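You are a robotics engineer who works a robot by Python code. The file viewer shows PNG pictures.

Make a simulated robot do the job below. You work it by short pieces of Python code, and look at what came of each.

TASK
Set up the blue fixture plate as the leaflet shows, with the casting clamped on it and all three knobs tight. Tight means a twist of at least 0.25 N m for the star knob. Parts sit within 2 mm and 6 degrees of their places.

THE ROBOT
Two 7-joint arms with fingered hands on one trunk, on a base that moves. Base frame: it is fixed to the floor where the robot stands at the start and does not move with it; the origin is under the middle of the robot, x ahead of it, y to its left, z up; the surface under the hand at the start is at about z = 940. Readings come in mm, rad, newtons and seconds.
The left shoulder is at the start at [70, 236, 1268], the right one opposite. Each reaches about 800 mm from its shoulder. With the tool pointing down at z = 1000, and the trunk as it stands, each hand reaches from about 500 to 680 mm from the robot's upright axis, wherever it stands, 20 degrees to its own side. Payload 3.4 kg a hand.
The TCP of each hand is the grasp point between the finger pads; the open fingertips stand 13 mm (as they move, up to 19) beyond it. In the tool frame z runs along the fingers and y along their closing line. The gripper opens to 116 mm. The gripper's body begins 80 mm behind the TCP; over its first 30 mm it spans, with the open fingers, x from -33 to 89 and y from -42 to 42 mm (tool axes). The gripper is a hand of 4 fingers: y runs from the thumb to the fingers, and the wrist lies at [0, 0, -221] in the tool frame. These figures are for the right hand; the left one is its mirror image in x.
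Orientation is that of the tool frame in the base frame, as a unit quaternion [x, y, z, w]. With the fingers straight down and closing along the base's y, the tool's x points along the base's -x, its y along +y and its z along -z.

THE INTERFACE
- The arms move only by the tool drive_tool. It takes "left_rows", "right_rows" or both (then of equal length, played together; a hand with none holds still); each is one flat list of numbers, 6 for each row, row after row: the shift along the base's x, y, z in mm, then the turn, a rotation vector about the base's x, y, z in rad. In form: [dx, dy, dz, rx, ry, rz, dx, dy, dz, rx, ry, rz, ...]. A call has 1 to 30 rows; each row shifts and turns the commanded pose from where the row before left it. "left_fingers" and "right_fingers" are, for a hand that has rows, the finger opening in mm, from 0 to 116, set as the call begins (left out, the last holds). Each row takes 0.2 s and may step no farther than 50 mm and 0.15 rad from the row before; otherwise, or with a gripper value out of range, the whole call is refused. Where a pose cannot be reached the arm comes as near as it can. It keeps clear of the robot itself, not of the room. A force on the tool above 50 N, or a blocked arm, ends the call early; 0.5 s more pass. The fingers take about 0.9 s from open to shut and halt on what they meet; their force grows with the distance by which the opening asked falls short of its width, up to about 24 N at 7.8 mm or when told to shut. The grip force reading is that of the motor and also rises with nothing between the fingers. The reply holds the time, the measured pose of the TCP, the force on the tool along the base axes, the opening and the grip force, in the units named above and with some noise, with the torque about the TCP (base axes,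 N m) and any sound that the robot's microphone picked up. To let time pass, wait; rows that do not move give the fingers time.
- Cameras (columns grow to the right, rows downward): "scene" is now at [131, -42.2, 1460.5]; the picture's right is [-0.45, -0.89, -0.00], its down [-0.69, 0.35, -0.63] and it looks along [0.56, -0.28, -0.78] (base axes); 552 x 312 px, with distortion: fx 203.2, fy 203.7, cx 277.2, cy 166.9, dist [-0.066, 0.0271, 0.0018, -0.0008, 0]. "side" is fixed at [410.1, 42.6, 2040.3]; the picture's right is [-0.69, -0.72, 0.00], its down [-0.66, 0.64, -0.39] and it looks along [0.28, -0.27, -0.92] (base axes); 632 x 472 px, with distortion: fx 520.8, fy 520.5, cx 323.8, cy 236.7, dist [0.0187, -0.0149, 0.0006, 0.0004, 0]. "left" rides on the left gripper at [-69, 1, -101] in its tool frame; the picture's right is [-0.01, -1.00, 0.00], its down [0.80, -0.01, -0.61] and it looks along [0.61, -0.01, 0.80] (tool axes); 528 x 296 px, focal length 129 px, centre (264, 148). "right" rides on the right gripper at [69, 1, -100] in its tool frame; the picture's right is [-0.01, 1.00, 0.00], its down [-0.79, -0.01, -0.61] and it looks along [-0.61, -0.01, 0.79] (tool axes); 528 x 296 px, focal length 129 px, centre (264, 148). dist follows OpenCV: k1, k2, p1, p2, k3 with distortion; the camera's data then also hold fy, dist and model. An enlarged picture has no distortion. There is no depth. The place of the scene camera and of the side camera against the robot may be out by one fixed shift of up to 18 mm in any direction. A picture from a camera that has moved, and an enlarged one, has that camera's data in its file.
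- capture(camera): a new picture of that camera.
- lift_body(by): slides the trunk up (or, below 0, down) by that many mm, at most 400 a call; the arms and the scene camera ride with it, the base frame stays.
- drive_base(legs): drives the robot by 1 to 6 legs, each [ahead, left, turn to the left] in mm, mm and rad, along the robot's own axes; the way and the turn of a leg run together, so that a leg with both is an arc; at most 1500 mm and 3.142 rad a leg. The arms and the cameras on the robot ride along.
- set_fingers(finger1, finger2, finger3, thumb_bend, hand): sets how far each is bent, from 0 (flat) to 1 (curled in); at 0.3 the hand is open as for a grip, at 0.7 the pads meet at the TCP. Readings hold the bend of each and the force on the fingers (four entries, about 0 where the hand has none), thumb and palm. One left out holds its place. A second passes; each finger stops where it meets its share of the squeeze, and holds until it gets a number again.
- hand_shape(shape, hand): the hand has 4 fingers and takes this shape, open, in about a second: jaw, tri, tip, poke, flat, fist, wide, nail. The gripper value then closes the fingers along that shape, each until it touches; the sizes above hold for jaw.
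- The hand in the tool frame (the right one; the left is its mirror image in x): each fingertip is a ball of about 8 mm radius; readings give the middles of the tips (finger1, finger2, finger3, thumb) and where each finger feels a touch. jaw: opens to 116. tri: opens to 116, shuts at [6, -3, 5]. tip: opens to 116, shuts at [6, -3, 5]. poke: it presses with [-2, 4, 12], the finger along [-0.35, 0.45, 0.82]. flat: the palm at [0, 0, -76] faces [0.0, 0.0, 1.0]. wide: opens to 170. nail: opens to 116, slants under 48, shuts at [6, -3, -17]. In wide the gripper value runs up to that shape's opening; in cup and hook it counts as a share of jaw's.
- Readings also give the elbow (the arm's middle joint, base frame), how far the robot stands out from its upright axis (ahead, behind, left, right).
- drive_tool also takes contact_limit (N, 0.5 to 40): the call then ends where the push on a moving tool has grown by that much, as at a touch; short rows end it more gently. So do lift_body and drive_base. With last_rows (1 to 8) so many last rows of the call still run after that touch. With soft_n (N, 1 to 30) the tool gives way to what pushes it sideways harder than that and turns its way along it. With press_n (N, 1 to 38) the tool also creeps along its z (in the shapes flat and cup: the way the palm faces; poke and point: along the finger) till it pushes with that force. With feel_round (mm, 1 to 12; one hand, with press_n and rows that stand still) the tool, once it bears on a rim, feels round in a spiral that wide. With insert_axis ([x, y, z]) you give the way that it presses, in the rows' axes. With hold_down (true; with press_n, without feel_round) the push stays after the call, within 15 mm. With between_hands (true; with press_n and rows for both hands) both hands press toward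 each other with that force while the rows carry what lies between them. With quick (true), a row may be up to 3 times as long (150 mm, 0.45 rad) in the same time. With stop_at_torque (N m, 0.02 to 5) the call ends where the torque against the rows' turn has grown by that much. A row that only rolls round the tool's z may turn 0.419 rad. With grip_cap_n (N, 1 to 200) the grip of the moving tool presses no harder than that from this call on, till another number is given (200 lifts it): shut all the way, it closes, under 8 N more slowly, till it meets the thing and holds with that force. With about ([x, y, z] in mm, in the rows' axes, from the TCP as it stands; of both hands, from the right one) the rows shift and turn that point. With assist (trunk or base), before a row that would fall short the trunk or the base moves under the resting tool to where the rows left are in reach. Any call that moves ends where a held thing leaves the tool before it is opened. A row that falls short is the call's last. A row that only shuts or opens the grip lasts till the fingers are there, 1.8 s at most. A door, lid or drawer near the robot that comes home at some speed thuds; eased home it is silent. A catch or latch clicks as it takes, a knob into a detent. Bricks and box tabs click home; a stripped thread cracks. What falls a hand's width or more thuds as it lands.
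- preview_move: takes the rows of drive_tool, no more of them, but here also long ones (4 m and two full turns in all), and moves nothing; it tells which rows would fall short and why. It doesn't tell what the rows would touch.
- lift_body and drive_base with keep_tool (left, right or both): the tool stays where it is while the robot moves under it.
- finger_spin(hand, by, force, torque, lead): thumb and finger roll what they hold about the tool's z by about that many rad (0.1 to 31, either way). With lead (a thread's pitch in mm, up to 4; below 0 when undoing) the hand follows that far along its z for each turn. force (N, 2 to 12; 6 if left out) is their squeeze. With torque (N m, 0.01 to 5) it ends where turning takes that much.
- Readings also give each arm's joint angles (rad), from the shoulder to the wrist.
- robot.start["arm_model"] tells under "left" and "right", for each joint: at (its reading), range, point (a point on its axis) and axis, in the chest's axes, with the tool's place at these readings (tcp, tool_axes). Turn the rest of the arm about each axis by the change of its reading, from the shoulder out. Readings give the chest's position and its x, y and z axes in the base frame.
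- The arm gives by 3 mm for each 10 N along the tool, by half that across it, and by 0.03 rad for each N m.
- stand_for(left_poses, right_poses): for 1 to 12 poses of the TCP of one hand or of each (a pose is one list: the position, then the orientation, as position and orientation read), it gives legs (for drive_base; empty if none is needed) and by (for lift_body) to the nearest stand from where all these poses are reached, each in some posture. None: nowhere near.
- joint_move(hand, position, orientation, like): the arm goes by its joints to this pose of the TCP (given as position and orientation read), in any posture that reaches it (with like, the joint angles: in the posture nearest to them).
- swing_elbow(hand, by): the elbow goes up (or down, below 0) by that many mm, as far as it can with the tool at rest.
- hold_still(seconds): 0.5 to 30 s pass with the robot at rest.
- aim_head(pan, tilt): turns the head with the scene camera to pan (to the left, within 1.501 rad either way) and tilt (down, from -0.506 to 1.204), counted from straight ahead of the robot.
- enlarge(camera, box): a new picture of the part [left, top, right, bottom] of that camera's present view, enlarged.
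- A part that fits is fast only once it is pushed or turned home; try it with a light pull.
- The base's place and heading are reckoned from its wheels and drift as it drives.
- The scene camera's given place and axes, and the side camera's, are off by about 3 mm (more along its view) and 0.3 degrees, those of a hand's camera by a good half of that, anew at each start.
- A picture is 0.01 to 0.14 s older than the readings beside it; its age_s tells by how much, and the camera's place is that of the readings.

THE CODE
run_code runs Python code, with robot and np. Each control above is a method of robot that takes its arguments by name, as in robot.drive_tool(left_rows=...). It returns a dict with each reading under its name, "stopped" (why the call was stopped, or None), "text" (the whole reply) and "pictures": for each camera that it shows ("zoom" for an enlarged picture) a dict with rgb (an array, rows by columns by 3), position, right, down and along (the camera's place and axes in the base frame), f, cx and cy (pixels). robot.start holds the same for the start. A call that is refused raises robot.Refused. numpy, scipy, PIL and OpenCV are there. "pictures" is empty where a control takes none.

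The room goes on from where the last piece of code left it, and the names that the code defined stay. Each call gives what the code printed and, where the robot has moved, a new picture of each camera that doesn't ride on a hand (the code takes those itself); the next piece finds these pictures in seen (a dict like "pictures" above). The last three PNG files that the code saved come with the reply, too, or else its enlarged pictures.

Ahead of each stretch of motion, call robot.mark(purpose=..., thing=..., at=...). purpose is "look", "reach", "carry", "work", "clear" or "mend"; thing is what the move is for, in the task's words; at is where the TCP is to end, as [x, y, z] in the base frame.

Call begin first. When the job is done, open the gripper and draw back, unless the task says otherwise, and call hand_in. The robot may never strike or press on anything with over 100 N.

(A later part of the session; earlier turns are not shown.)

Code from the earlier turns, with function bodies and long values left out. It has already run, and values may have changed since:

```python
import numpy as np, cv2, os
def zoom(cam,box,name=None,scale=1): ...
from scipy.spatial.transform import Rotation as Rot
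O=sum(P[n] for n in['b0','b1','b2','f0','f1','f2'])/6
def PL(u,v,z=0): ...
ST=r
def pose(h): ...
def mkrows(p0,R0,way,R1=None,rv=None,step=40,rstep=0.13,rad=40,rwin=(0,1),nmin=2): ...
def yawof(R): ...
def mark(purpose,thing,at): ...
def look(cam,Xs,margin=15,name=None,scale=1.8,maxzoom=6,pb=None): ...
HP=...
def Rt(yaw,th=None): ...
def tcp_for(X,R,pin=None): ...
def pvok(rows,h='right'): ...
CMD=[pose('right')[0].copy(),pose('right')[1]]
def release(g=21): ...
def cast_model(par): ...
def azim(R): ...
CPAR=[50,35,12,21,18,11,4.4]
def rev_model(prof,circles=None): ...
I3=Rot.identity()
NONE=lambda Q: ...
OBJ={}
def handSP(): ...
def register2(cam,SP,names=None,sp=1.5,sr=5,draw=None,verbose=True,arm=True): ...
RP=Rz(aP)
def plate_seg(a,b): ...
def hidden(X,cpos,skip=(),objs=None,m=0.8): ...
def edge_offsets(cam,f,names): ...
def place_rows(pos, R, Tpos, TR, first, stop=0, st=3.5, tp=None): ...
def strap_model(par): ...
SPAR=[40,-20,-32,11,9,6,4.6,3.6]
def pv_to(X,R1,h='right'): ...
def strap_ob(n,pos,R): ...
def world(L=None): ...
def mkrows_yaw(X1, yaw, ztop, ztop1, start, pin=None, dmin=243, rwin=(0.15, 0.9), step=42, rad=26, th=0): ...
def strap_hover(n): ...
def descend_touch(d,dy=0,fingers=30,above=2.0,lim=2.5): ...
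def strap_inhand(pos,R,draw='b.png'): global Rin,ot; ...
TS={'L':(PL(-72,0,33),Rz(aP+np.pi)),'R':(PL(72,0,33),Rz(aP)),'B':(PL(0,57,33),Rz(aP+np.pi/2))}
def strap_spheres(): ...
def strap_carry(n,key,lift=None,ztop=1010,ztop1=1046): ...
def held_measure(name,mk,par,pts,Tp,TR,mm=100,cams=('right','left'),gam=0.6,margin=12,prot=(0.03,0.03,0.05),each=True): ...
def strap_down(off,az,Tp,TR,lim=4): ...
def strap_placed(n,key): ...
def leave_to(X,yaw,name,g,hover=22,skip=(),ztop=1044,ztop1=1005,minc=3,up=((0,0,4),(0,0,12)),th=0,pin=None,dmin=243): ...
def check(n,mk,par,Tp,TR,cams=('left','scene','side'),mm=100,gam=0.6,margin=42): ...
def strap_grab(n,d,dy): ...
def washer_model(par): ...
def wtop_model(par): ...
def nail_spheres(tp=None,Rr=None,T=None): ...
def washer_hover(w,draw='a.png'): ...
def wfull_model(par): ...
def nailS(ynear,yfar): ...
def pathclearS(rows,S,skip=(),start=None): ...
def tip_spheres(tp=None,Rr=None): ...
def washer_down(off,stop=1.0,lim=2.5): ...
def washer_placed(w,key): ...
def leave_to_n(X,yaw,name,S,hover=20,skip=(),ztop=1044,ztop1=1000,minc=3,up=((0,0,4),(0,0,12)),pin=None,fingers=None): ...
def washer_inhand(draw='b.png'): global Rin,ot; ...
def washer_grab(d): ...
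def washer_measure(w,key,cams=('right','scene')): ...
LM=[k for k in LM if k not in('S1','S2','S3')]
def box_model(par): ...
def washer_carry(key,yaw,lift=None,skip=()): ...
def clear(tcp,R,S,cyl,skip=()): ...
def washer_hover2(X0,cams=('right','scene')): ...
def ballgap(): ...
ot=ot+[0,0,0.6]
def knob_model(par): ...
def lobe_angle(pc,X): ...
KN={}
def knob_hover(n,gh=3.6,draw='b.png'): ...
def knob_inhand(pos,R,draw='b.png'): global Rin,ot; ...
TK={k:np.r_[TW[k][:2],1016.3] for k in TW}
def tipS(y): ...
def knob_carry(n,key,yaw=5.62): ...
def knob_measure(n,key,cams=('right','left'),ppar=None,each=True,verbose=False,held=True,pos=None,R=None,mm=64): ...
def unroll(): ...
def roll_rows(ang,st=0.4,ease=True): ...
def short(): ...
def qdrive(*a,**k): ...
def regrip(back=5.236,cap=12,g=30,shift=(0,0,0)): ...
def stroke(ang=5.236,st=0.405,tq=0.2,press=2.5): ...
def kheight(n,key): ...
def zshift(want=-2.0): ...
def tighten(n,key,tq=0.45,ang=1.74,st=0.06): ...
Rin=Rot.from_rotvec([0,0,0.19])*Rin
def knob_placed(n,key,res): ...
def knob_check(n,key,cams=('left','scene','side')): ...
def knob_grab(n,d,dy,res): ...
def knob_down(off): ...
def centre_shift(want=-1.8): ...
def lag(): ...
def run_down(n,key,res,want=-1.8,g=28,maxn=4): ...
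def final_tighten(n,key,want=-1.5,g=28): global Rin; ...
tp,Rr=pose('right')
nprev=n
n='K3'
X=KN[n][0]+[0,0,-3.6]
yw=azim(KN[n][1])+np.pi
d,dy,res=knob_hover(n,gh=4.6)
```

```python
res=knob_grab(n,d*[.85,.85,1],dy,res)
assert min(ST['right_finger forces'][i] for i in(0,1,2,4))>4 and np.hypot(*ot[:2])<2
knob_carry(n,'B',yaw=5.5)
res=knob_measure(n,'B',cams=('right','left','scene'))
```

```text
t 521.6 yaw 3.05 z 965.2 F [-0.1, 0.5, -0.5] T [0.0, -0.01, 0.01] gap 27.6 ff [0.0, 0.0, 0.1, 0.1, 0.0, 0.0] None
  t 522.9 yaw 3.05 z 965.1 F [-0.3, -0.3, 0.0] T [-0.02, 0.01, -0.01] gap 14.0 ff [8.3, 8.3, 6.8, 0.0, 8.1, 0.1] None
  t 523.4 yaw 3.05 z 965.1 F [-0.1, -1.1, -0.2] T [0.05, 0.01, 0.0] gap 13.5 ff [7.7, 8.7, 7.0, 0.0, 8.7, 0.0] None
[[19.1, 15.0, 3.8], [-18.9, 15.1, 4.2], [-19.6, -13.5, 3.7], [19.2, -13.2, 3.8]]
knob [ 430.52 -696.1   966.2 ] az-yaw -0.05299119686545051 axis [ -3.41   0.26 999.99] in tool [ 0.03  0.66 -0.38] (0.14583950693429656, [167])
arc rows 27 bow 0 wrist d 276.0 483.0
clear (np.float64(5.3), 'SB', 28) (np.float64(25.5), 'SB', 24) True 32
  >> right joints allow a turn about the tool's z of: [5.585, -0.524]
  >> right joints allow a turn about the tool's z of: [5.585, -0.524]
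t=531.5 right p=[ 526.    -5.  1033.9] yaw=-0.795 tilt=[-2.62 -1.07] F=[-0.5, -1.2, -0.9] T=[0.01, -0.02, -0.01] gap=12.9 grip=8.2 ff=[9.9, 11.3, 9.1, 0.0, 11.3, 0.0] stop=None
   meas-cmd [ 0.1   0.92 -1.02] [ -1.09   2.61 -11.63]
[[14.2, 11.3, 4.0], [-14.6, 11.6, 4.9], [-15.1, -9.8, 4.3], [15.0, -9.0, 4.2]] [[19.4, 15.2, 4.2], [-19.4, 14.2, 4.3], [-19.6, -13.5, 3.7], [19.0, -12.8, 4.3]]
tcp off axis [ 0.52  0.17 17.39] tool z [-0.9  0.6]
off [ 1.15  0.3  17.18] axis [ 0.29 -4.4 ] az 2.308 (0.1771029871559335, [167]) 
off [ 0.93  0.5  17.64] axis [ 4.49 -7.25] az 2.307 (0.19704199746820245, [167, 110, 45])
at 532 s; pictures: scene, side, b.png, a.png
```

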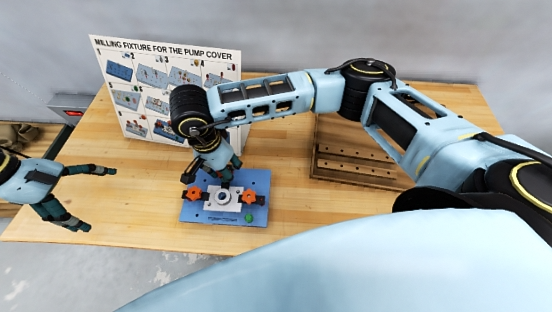

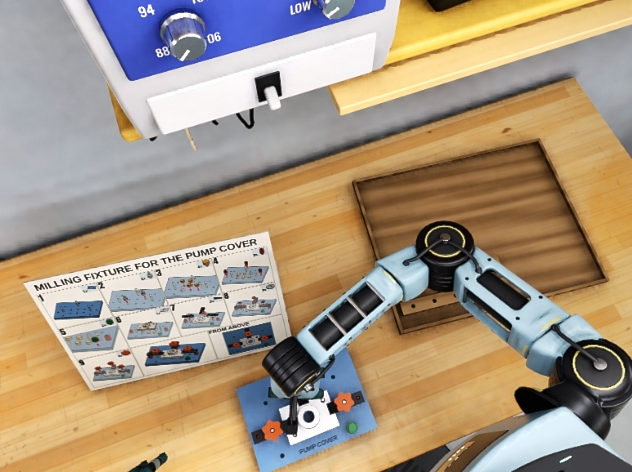

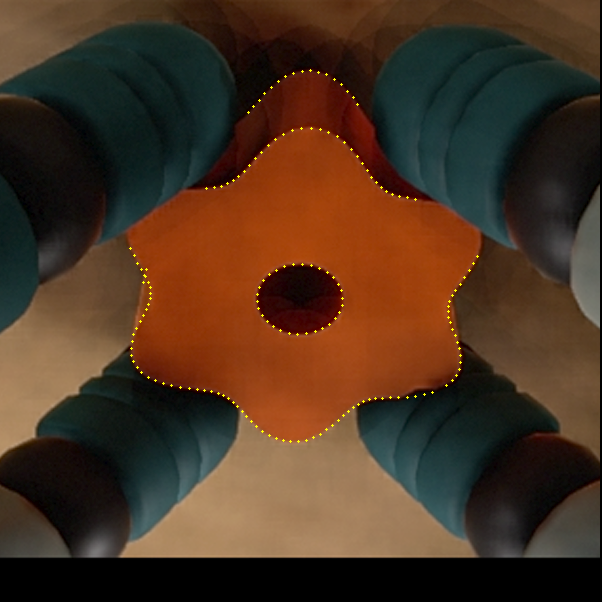

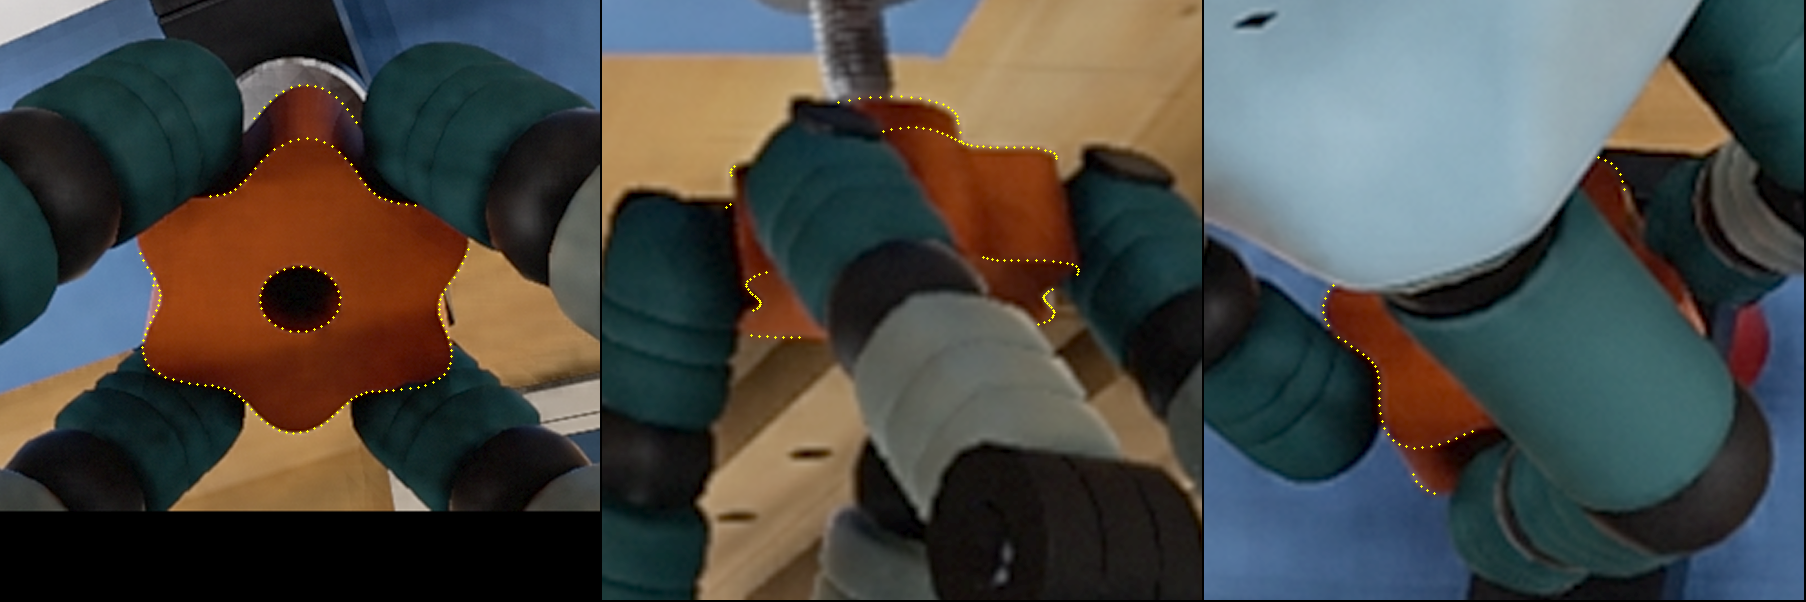

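```python
Wd=world()
for zt_ in(1016.0,1014.5):
    print(zt_,[min((clear(np.r_[TK['B'][:2],zt_],Rt(y,0),tipS(yy),Wd,('SB','K3','W2')) for y in np.arange(0.2,5.6,0.1)),key=lambda c:c[0]) for yy in(14,21.5)])
r=knob_down([0.75,0.4,17.6]); res=knob_measure(n,'B',each=False)
if abs(res[0][2]-TK['B'][2]-5.8)<1.2:
    mark('work','star knob',tcp_for(TK['B'],CMD[1],ot))
    r=stroke(ang=5.236,st=0.3,tq=0.2,press=3); res=kheight(n,'B')
```

```text
1016.0 [(np.float64(6.748879646147235), 'C:b'), (np.float64(1.4941048171128253), 'C:b')]
1014.5 [(np.float64(6.471684307285616), 'C:b'), (np.float64(1.1709415846901898), 'C:b')]
  t 533.6 yaw 5.49 z 1022.4 F [0.1, -0.2, -0.3] T [0.01, -0.02, -0.03] gap 12.9 ff [9.8, 10.6, 9.4, 0.0, 10.3, 0.0] None
moved [ -0.7   0.6 -11.5] asked [ -0.75  -0.4  -11.7 ]
tcp off axis [-0.64 -0.04  6.47] tool z [-1.4  0.5]
off [-0.28  0.32  6.75] axis [ 1.58 -6.68] az 2.313 (0.2057116066423489, [171, 111]) 
  t 538.0 yaw 0.25 z 1019.4 F [3.0, -1.6, 2.4] T [-0.02, -0.04, 0.03] gap 13.1 ff [14.1, 14.7, 15.9, 0.0, 14.8, 0.0] None
knob [ 526.66   -5.53 1020.44] az-yaw -0.018244507221359174 axis [  0.23   6.7  999.98] in tool [-0.14  0.25 -0.57] (0.1780637542712093, [170])
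tcp off axis [-0.17 -0.01  4.08] tool z [-2.  -7.8]
off [-0.14  0.24  4.74] axis [-0.11  4.38] az -2.908 (0.20908308312235585, [170, 116])
at 538 s; pictures: scene, side, b.png, a.png
```

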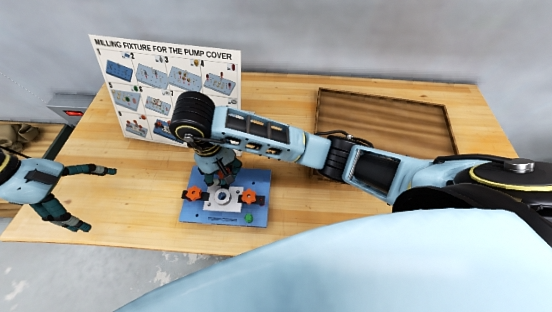

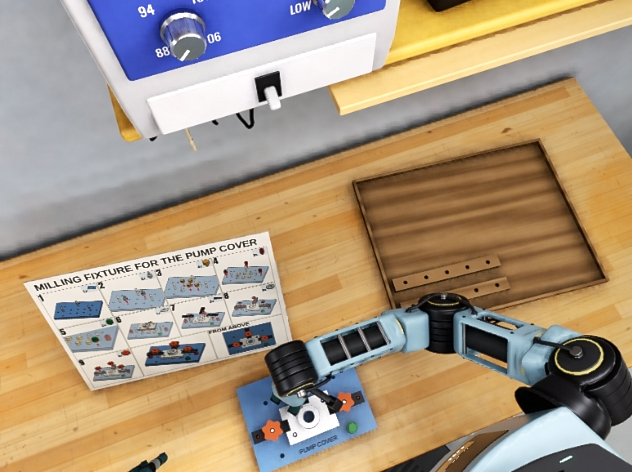

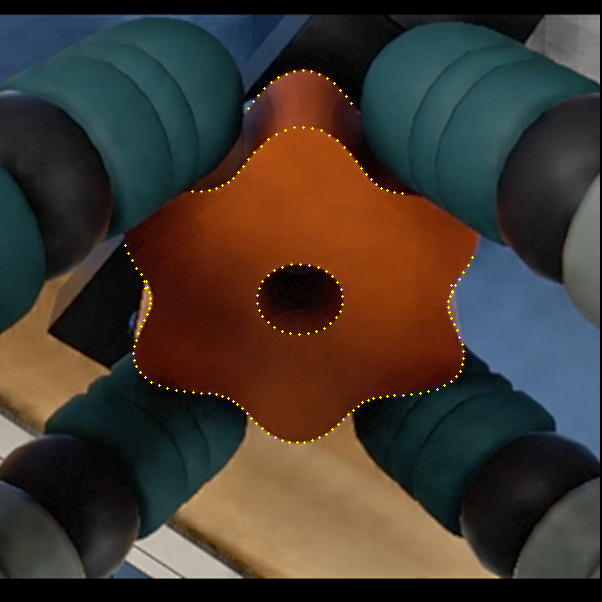

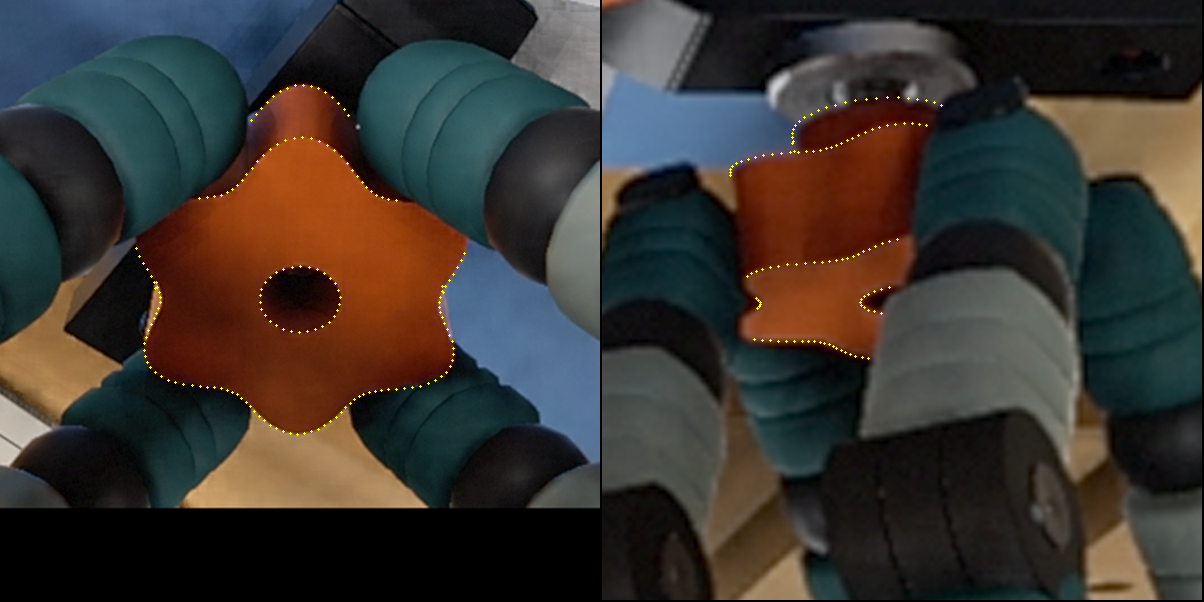

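```python
print(ST['right_elbow'],ST['right_joint angles'])
assert ST['right_elbow'][2]>1060
res=run_down(n,'B',res,want=-0.6,g=27); print(ST['right_elbow'])
```

```text
[410.0, -263.0, 1129.4] [0.717, 0.031, -1.018, 1.733, -2.452, 2.033, 2.543]
  t 541.7 yaw 5.49 z 1022.2 F [0.4, 0.0, 0.2] T [-0.02, 0.04, -0.01] gap 28.2 ff [0.0, 0.0, 0.0, 0.0, 0.0, 0.0] None
  t 542.8 yaw 5.49 z 1022.4 F [0.1, -0.3, -0.7] T [-0.02, -0.02, 0.01] gap 18.3 ff [5.8, 6.1, 6.7, 0.0, 5.5, 0.1] None
  t 546.3 yaw 0.25 z 1019.0 F [1.3, -0.6, 2.2] T [-0.01, 0.0, 0.05] gap 17.0 ff [10.1, 8.8, 11.4, 0.0, 8.0, 0.0] None
knob [ 527.23   -5.64 1019.77] az-yaw -0.004197684531327517 axis [  0.51   4.35 999.99] in tool [-0.42 -0.27  0.09] (0.1844763205604183, [155])
tcp off axis [-0.56  0.38  3.75] tool z [ 0.8 -6.9]
off [-0.12  0.2   3.69] axis [-0.38  5.  ] az -2.896 (0.16126105060163679, [155, 109]) 
  t 549.9 yaw 5.49 z 1020.5 F [0.5, -0.3, -0.6] T [0.06, -0.01, 0.01] gap 27.1 ff [0.0, 0.0, 0.0, 0.0, 0.1, 0.1] None
  t 551.2 yaw 5.49 z 1019.1 F [0.4, 0.7, 0.0] T [-0.03, -0.03, 0.02] gap 15.4 ff [7.1, 7.6, 7.3, 0.0, 6.6, 0.1] None
  t 554.6 yaw 0.25 z 1018.5 F [-0.7, -0.5, 3.2] T [-0.02, -0.06, 0.03] gap 14.3 ff [12.5, 12.0, 14.1, 0.0, 11.8, 0.0] None
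knob [ 527.57   -5.36 1017.59] az-yaw 0.020312608203668092 axis [  1.05   6.8  999.98] in tool [-1.01 -0.62 -0.35] (0.17591122254132063, [152])
tcp off axis [-1.09  0.47  2.13] tool z [-3.4 -5.8]
off [-0.04  0.1   2.62] axis [2.23 4.41] az -2.868 (0.16464432763377232, [152, 115]) 
  t 558.1 yaw 5.49 z 1020.2 F [-0.5, -0.6, 0.3] T [0.02, 0.0, -0.02] gap 27.1 ff [0.0, 0.1, 0.1, 0.0, 0.0, 0.0] None
  t 559.4 yaw 5.49 z 1018.9 F [-1.5, -0.5, -0.2] T [0.03, -0.01, 0.03] gap 15.9 ff [7.0, 7.1, 6.3, 0.0, 7.7, 0.1] None
  t 562.9 yaw 0.25 z 1017.0 F [-2.6, 0.0, 3.3] T [0.04, 0.04, 0.02] gap 16.3 ff [12.6, 11.2, 10.5, 0.0, 11.7, 0.0] None
knob [ 526.75   -4.4  1017.99] az-yaw 0.034371748037839045 axis [   1.49   -0.51 1000.  ] in tool [ 0.33 -0.39 -0.59] (0.1649741705101753, [163])
tcp off axis [0.22 0.55 0.96] tool z [ 0.4 -3. ]
off [-0.04  0.08  1.59] axis [0.89 2.51] az -2.861 (0.15923829709810602, [164, 113]) 
  t 566.4 yaw 5.49 z 1020.0 F [0.2, -0.1, 1.0] T [-0.01, 0.01, 0.03] gap 26.4 ff [0.0, 0.1, 0.0, 0.0, 0.0, 0.0] None
  t 567.7 yaw 5.49 z 1018.0 F [-1.4, 0.1, 0.2] T [0.0, -0.01, 0.05] gap 14.1 ff [11.1, 9.2, 9.7, 0.0, 11.3, 0.1] None
  t 571.9 yaw 0.25 z 1016.2 F [-0.4, -1.3, 2.2] T [0.0, 0.03, 0.09] gap 13.9 ff [20.5, 16.9, 17.4, 0.0, 16.6, 0.0] None
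knob [ 527.69   -6.12 1016.53] az-yaw 0.0754271398933849 axis [  2.95  -2.97 999.99] in tool [ 0.55  0.39 -0.  ] (0.14011687623544863, [158])
tcp off axis [ 0.6  -0.16  0.54] tool z [-2.7 -7.2]
off [-0.02  0.11  0.56] axis [3.14 1.09] az -2.819 (0.14122840408767925, [160, 106]) 
[471.3, -305.3, 1217.8]
at 572 s; pictures: scene, side, b.png, a.png
```

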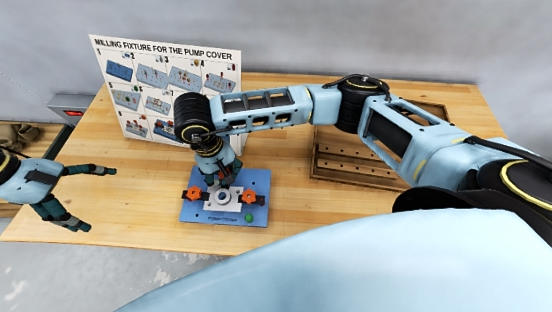

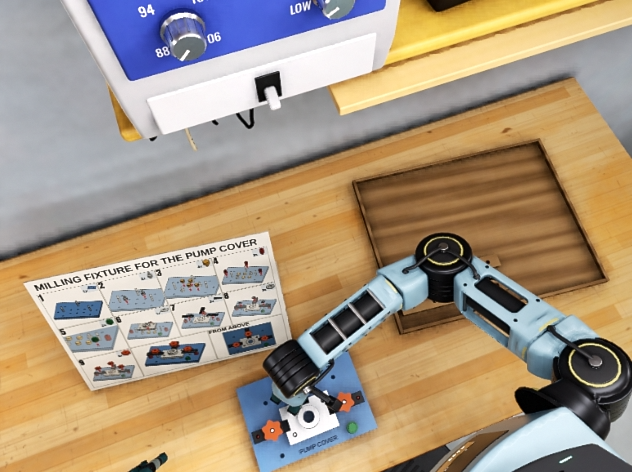

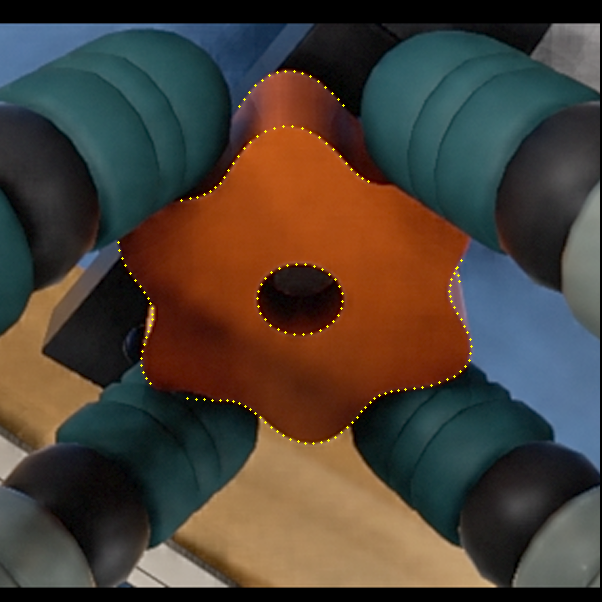

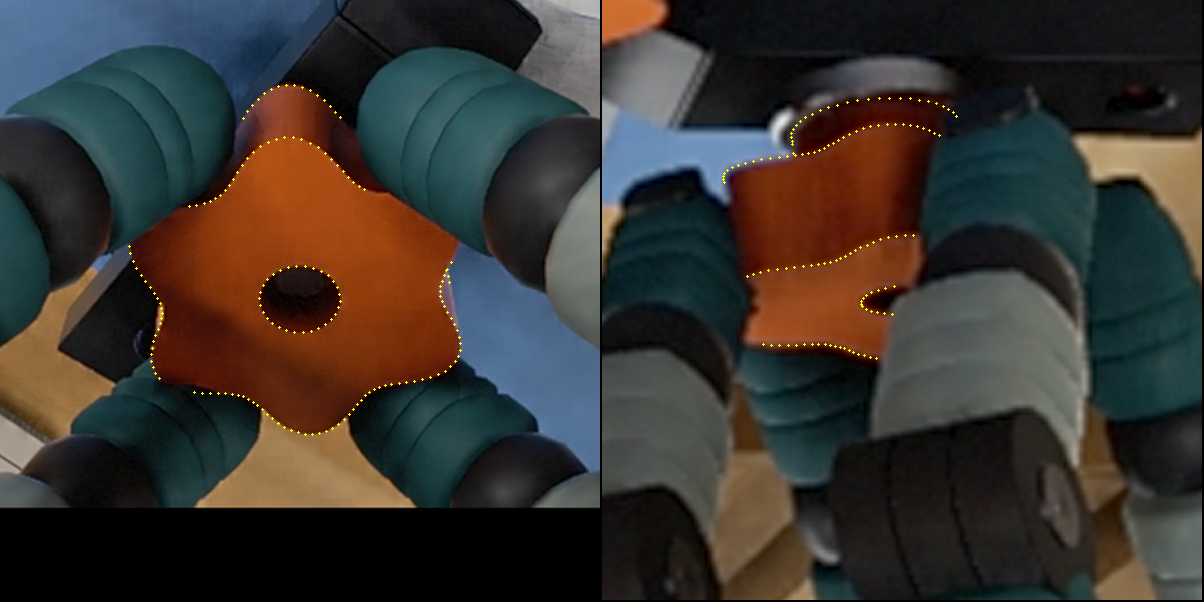

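```python
lg=lag(); cs=centre_shift(-0.5)
regrip(back=2.094+lg,shift=(cs[0],cs[1],cs[2]-0.3),g=27,cap=24); qdrive(np.zeros((2,6)))
Rin=Rot.from_rotvec([0,0,lg])*Rin
r=tighten(n,'B',tq=0.46,ang=1.95,st=0.066); print(r['stopped'])
```

```text
t 574.2 yaw 2.43 z 1018.4 F [0.3, 0.7, 0.0] T [0.01, -0.01, -0.05] gap 28.3 ff [0.0, 0.0, 0.0, 0.0, 0.0, 0.0] None
  t 575.4 yaw 2.43 z 1017.1 F [0.2, 0.1, -0.6] T [0.0, 0.03, 0.03] gap 15.4 ff [15.4, 14.3, 14.2, 0.0, 14.4, 0.0] None
  t 575.9 yaw 2.43 z 1017.1 F [1.3, 0.0, 0.3] T [-0.01, 0.03, 0.02] gap 15.5 ff [15.5, 14.6, 14.4, 0.1, 15.0, 0.1] None
knob [ 527.09   -3.92 1016.54] az-yaw -0.0022733259878088274 axis [ -5.87  -0.5  999.98] in tool [-0.35  0.25  0.45] (0.16560736567691164, [146])
  t 582.2 yaw 1.37 z 1016.4 F [-0.5, -2.7, 0.9] T [0.08, 0.01, 0.32] gap 13.5 ff [28.6, 21.1, 41.3, 0.1, 28.2, 0.0] stopped in row 18 (right hand): the torque grew by the amount asked; the commanded pose is now the measured one
knob [ 527.14   -4.18 1015.23] az-yaw 0.11246506954634017 axis [   2.53    0.84 1000.  ] in tool [-1.07 -0.71  0.24] (0.16091928106196143, [115])
knob turned 0.9374314243838375
stopped in row 18 (right hand): the torque grew by the amount asked; the commanded pose is now the measured one
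at 582 s; pictures: scene, side, b.png
```

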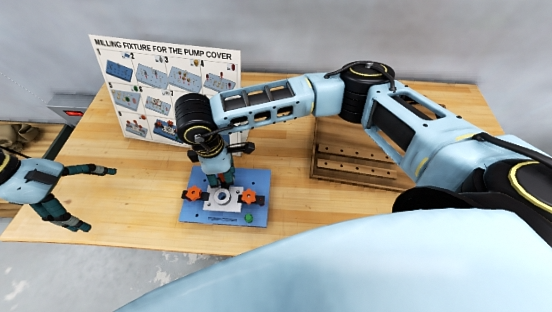

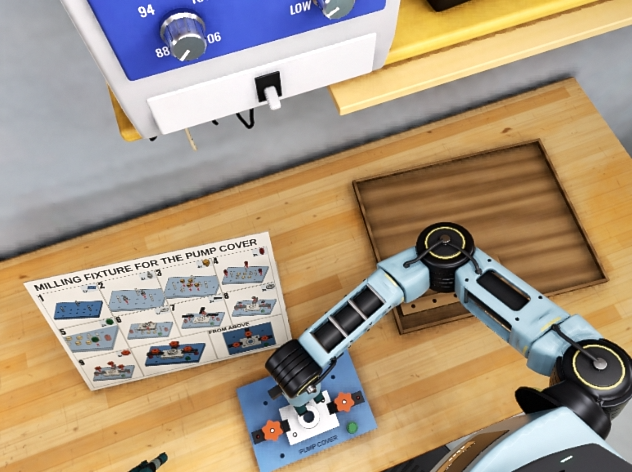

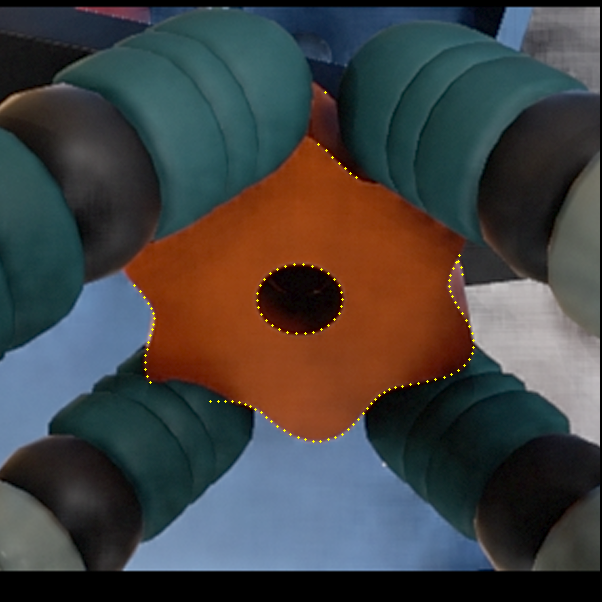

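```python
r=tighten(n,'B',tq=0.22,ang=0.3,st=0.05); print(r['stopped'],[l for l in r['text'].splitlines() if 'sound' in l.lower() or 'crack' in l.lower()])
```

```text
knob [ 527.14   -4.21 1015.28] az-yaw 0.11177236404650837 axis [  3.52   0.9  999.99] in tool [-1.04 -0.71  0.19] (0.18117887223033066, [114])
  t 583.5 yaw 1.27 z 1016.3 F [-0.2, -0.8, 1.0] T [0.08, -0.04, 0.23] gap 13.5 ff [29.4, 21.1, 42.4, 0.0, 28.2, 0.0] stopped in row 4 (right hand): the torque grew by the amount asked; the commanded pose is now the measured one
knob [ 526.37   -5.03 1016.13] az-yaw 0.11095903514222505 axis [   2.98    0.5  1000.  ] in tool [-1.09 -0.79  0.16] (0.1662050316430556, [115])
knob turned 0.10599745504770208
stopped in row 4 (right hand): the torque grew by the amount asked; the commanded pose is now the measured one []
at 583 s; pictures: scene, side, b.png
```

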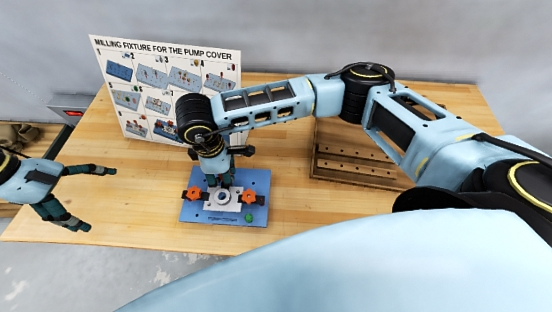

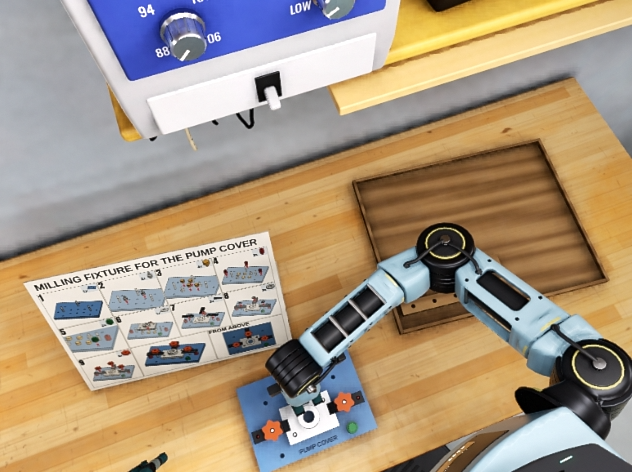

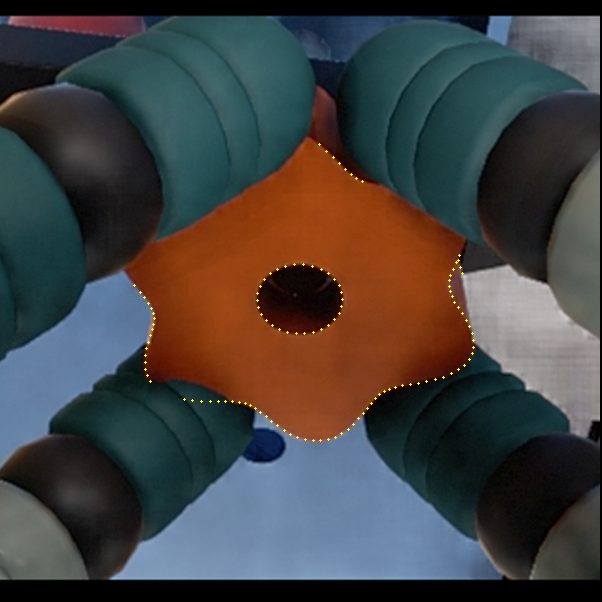

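```python
tp,Rr=pose('right'); knob_placed(n,'B',(None,Rr*Rin))
END=np.array([500,-250,1110.])
mark('clear','star knob',END); qdrive(np.zeros((2,6)),fingers=26)
p,R=CMD; up=np.array([[0,0,4,0,0,0],[0,0,12,0,0,0],[0,0,20,0,0,0]],float)
rows=mkrows(p+[0,0,36],R,[p+[0,0,70],END],Rt(0.6,0),step=36,rad=30,rwin=(0.1,0.9))
print(pathclearS(rows,tipS(50),(),(p+[0,0,36],R)),pvok(np.vstack([up,rows])))
qdrive(up); qdrive(rows,fingers=100,grip_cap_n=200)
zoom('side',[225,335,395,472],'a.png',2); zoom('scene',[170,155,280,232],'b.png',2.2); look('left',[O+[0,0,25]],margin=105,name='c.png',scale=2.4)
```

```text
t 584.6 yaw 1.26 z 1016.2 F [-0.7, 0.5, 0.3] T [-0.01, -0.01, 0.01] gap 26.8 ff [0.0, 0.0, 0.0, 0.0, 0.0, 0.0] None
(np.float64(38.1), 'K2:0', 0) True
  t 585.8 yaw 1.26 z 1052.9 F [0.1, -0.4, 0.8] T [0.0, 0.0, 0.03] gap 25.8 ff [0.1, 0.1, 0.0, 0.0, 0.0, 0.0] None
  t 588.4 yaw 0.60 z 1109.7 F [0.0, 0.7, 0.3] T [-0.02, -0.02, 0.01] gap 100.6 ff [0.0, 0.0, 0.0, 0.0, 0.0, 0.0] None
at 588 s; pictures: scene, side, a.png, b.png, c.png
```

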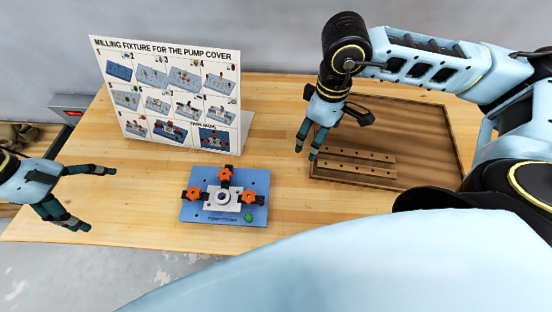

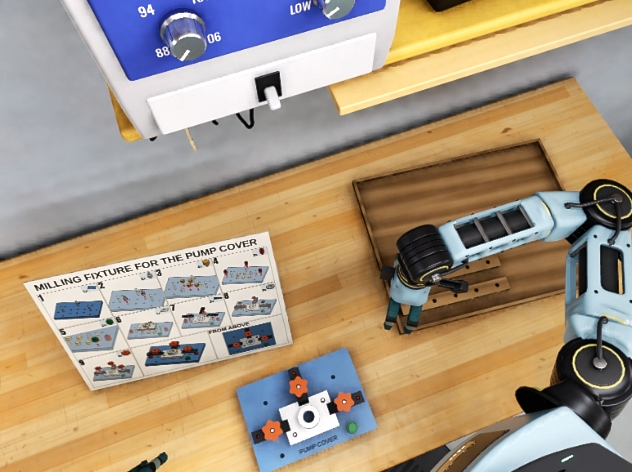

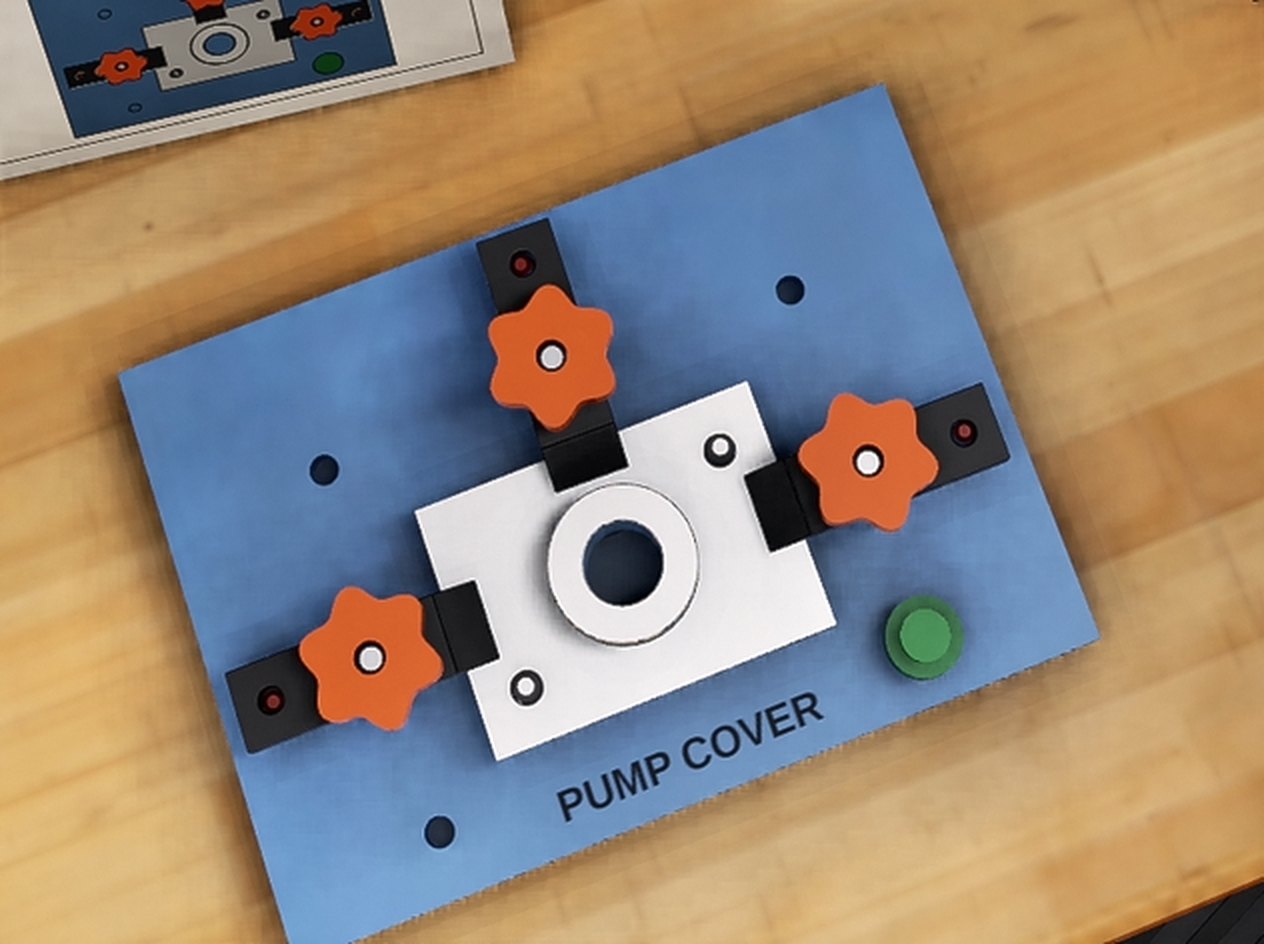

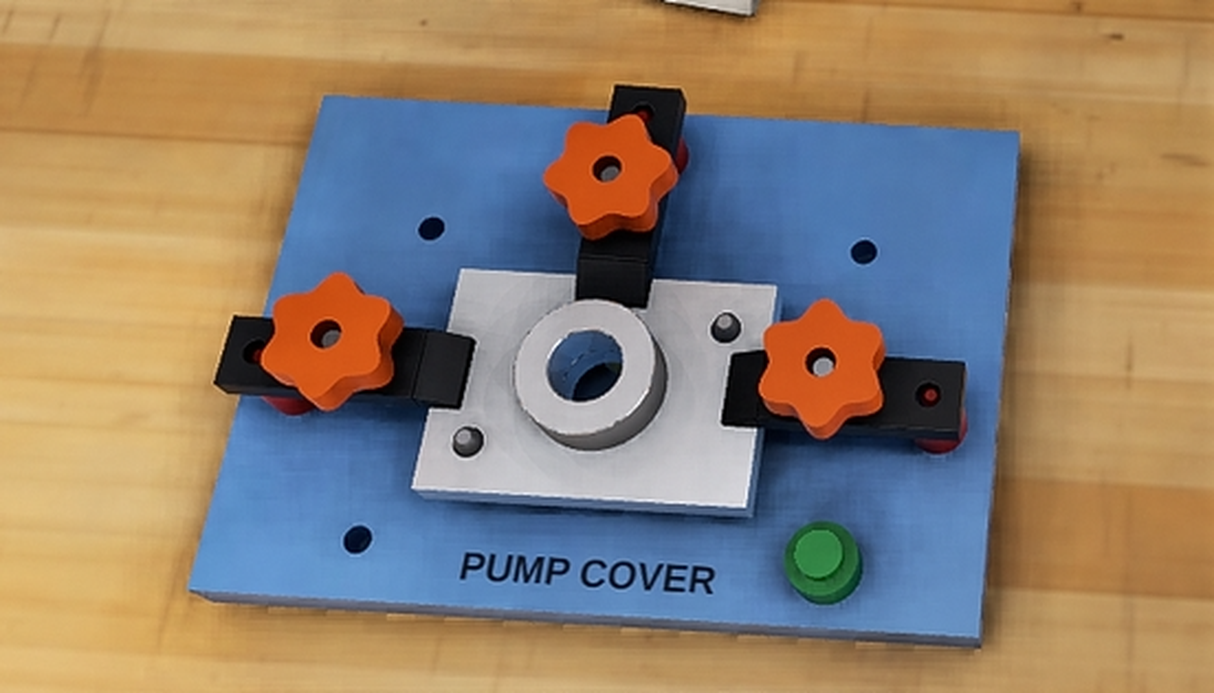

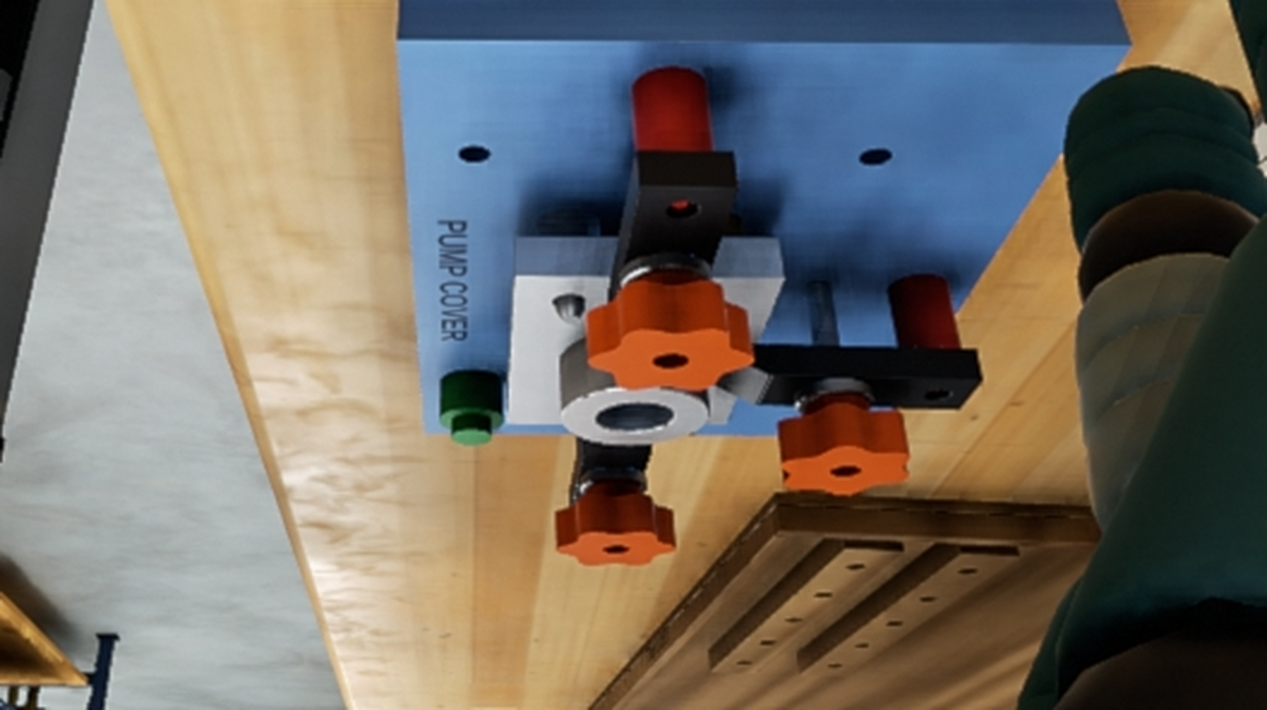

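```python
LM=[k for k in LM if k not in('tSL','tSR','tSB')]
for nn_,key in(('K1','L'),('K2','R'),('K3','B')): knob_check(nn_,key)
for nn_,key in(('S1','L'),('S3','R'),('S2','B')): check(nn_,strap_model,SPAR,*TS[key])
check('C',cast_model,CPAR,PL(0,0,24),RP,mm=130,gam=1.0,margin=55)
check('G',lambda par:OBJ['G'][0],[0],PL(*HP['FR']),I3,mm=44,gam=1.0,margin=25)
zoom('side',[335,120,625,337],'b.png',1.6)
```

```text
side reg2 [('BL', 40), ('BR', 40), ('FL', 40), ('PA', 22), ('PB', 21), ('R1', 20), ('R2', 24), ('R3', 24), ('G', 145), ('eF1', 28), ('eF2', 40), ('eF3', 40), ('eR1', 41), ('eR2', 42), ('eB3', 40), ('eB2', 40), ('eL2', 42), ('eL1', 37)] [ 0.4   3.23 -0.55 -3.01  0.34  0.4 ] med px 0.21
K1 off [-0.06 -0.02  0.44] axis [-4.89 -5.93] az -0.37747189012352167 (0.1575888753821785, [261, 236, 222])
side reg2 [('BL', 40), ('BR', 40), ('FL', 40), ('PA', 22), ('PB', 21), ('R1', 20), ('R2', 24), ('R3', 24), ('G', 147), ('eF1', 28), ('eF2', 40), ('eF3', 40), ('eR1', 41), ('eR2', 42), ('eB3', 40), ('eB2', 40), ('eL2', 42), ('eL1', 37)] [ 0.45  3.19 -0.56 -2.98  0.38  0.39] med px 0.18
K2 off [0.24 0.22 0.45] axis [2.93 7.34] az -0.3502299651074058 (0.1423126598402195, [264, 244, 236])
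side reg2 [('BL', 40), ('BR', 40), ('FL', 40), ('PA', 22), ('PB', 21), ('R1', 20), ('R2', 24), ('R3', 24), ('G', 145), ('eF1', 28), ('eF2', 40), ('eF3', 40), ('eR1', 41), ('eR2', 42), ('eB3', 40), ('eB2', 40), ('eL2', 42), ('eL1', 37)] [ 0.39  3.24 -0.54 -3.02  0.33  0.37] med px 0.20
K3 off [-0.04  0.2   0.42] axis [-6.88  4.96] az 0.34336366261730905 (0.16871066754709052, [254, 237, 243])
S1 off [ 0.67 -0.02 -0.29] az -0.005111599433527125 axis [-14.67 -20.73] (0.345789221008111, [196, 207, 192])
S3 off [-0.01  0.9   0.49] az -0.00816748235330067 axis [-13.23  16.19] (0.3308992430630158, [148, 212, 201])
S2 off [-0.22  0.04  0.4 ] az -0.02022794772558756 axis [-7.13 -4.25] (0.2408832232491686, [184, 189, 203])
C off [-0.03  0.22 -0.45] az 0.0031702389356267346 axis [-6.26  1.11] (0.34288570604851387, [540, 619, 546])
G off [-0.39 -0.04  0.01] az 0.00038886651686231843 axis [7.69 1.56] (0.22142001696917873, [137, 157, 145])
at 588 s; pictures: a.png, b.png
```

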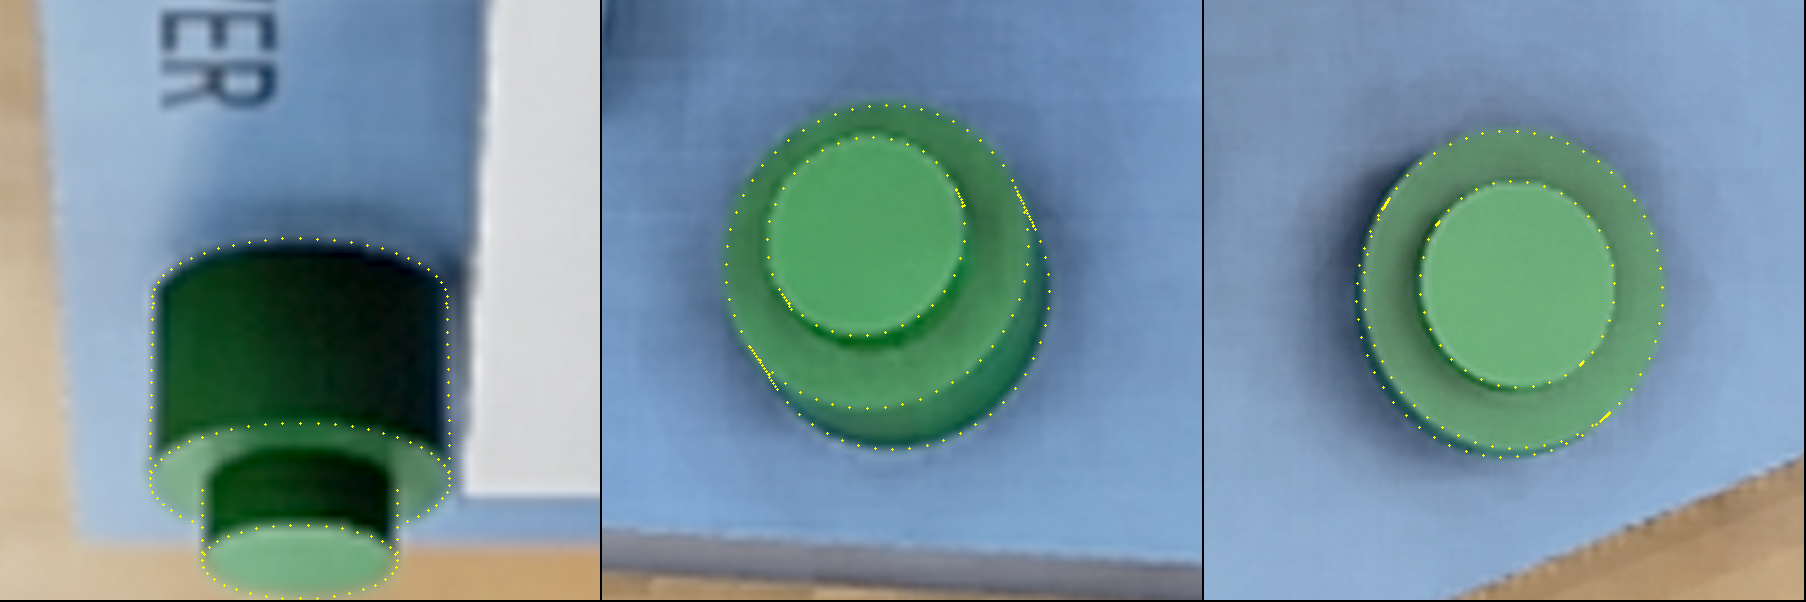

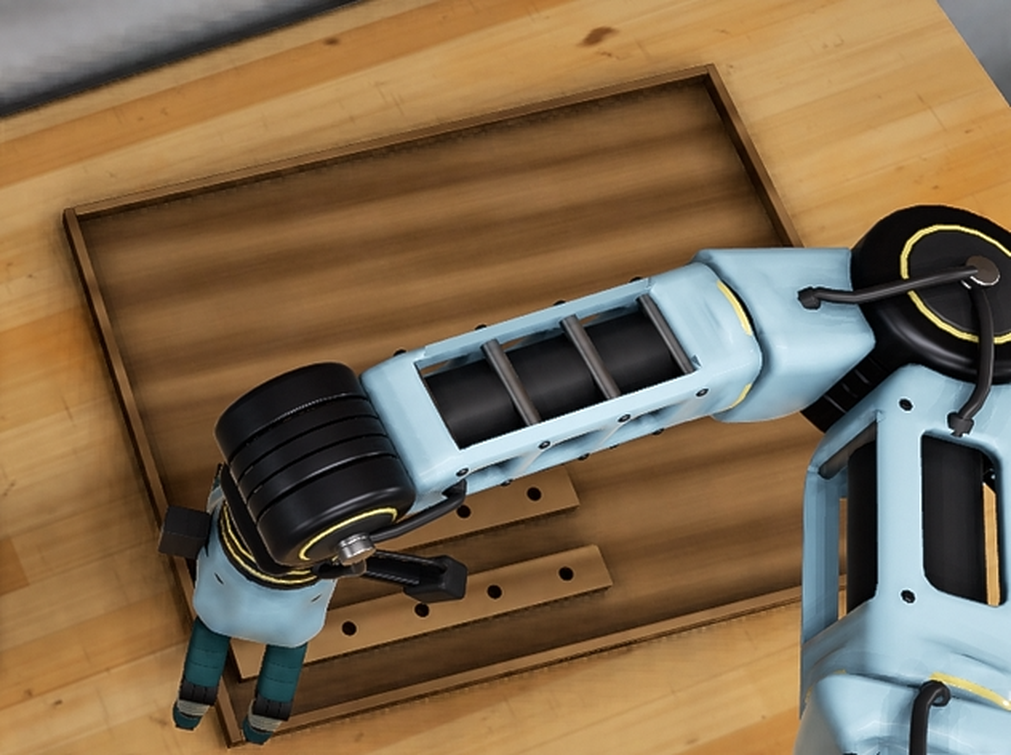

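Request:
hand_in()

```text
Handed in.
```

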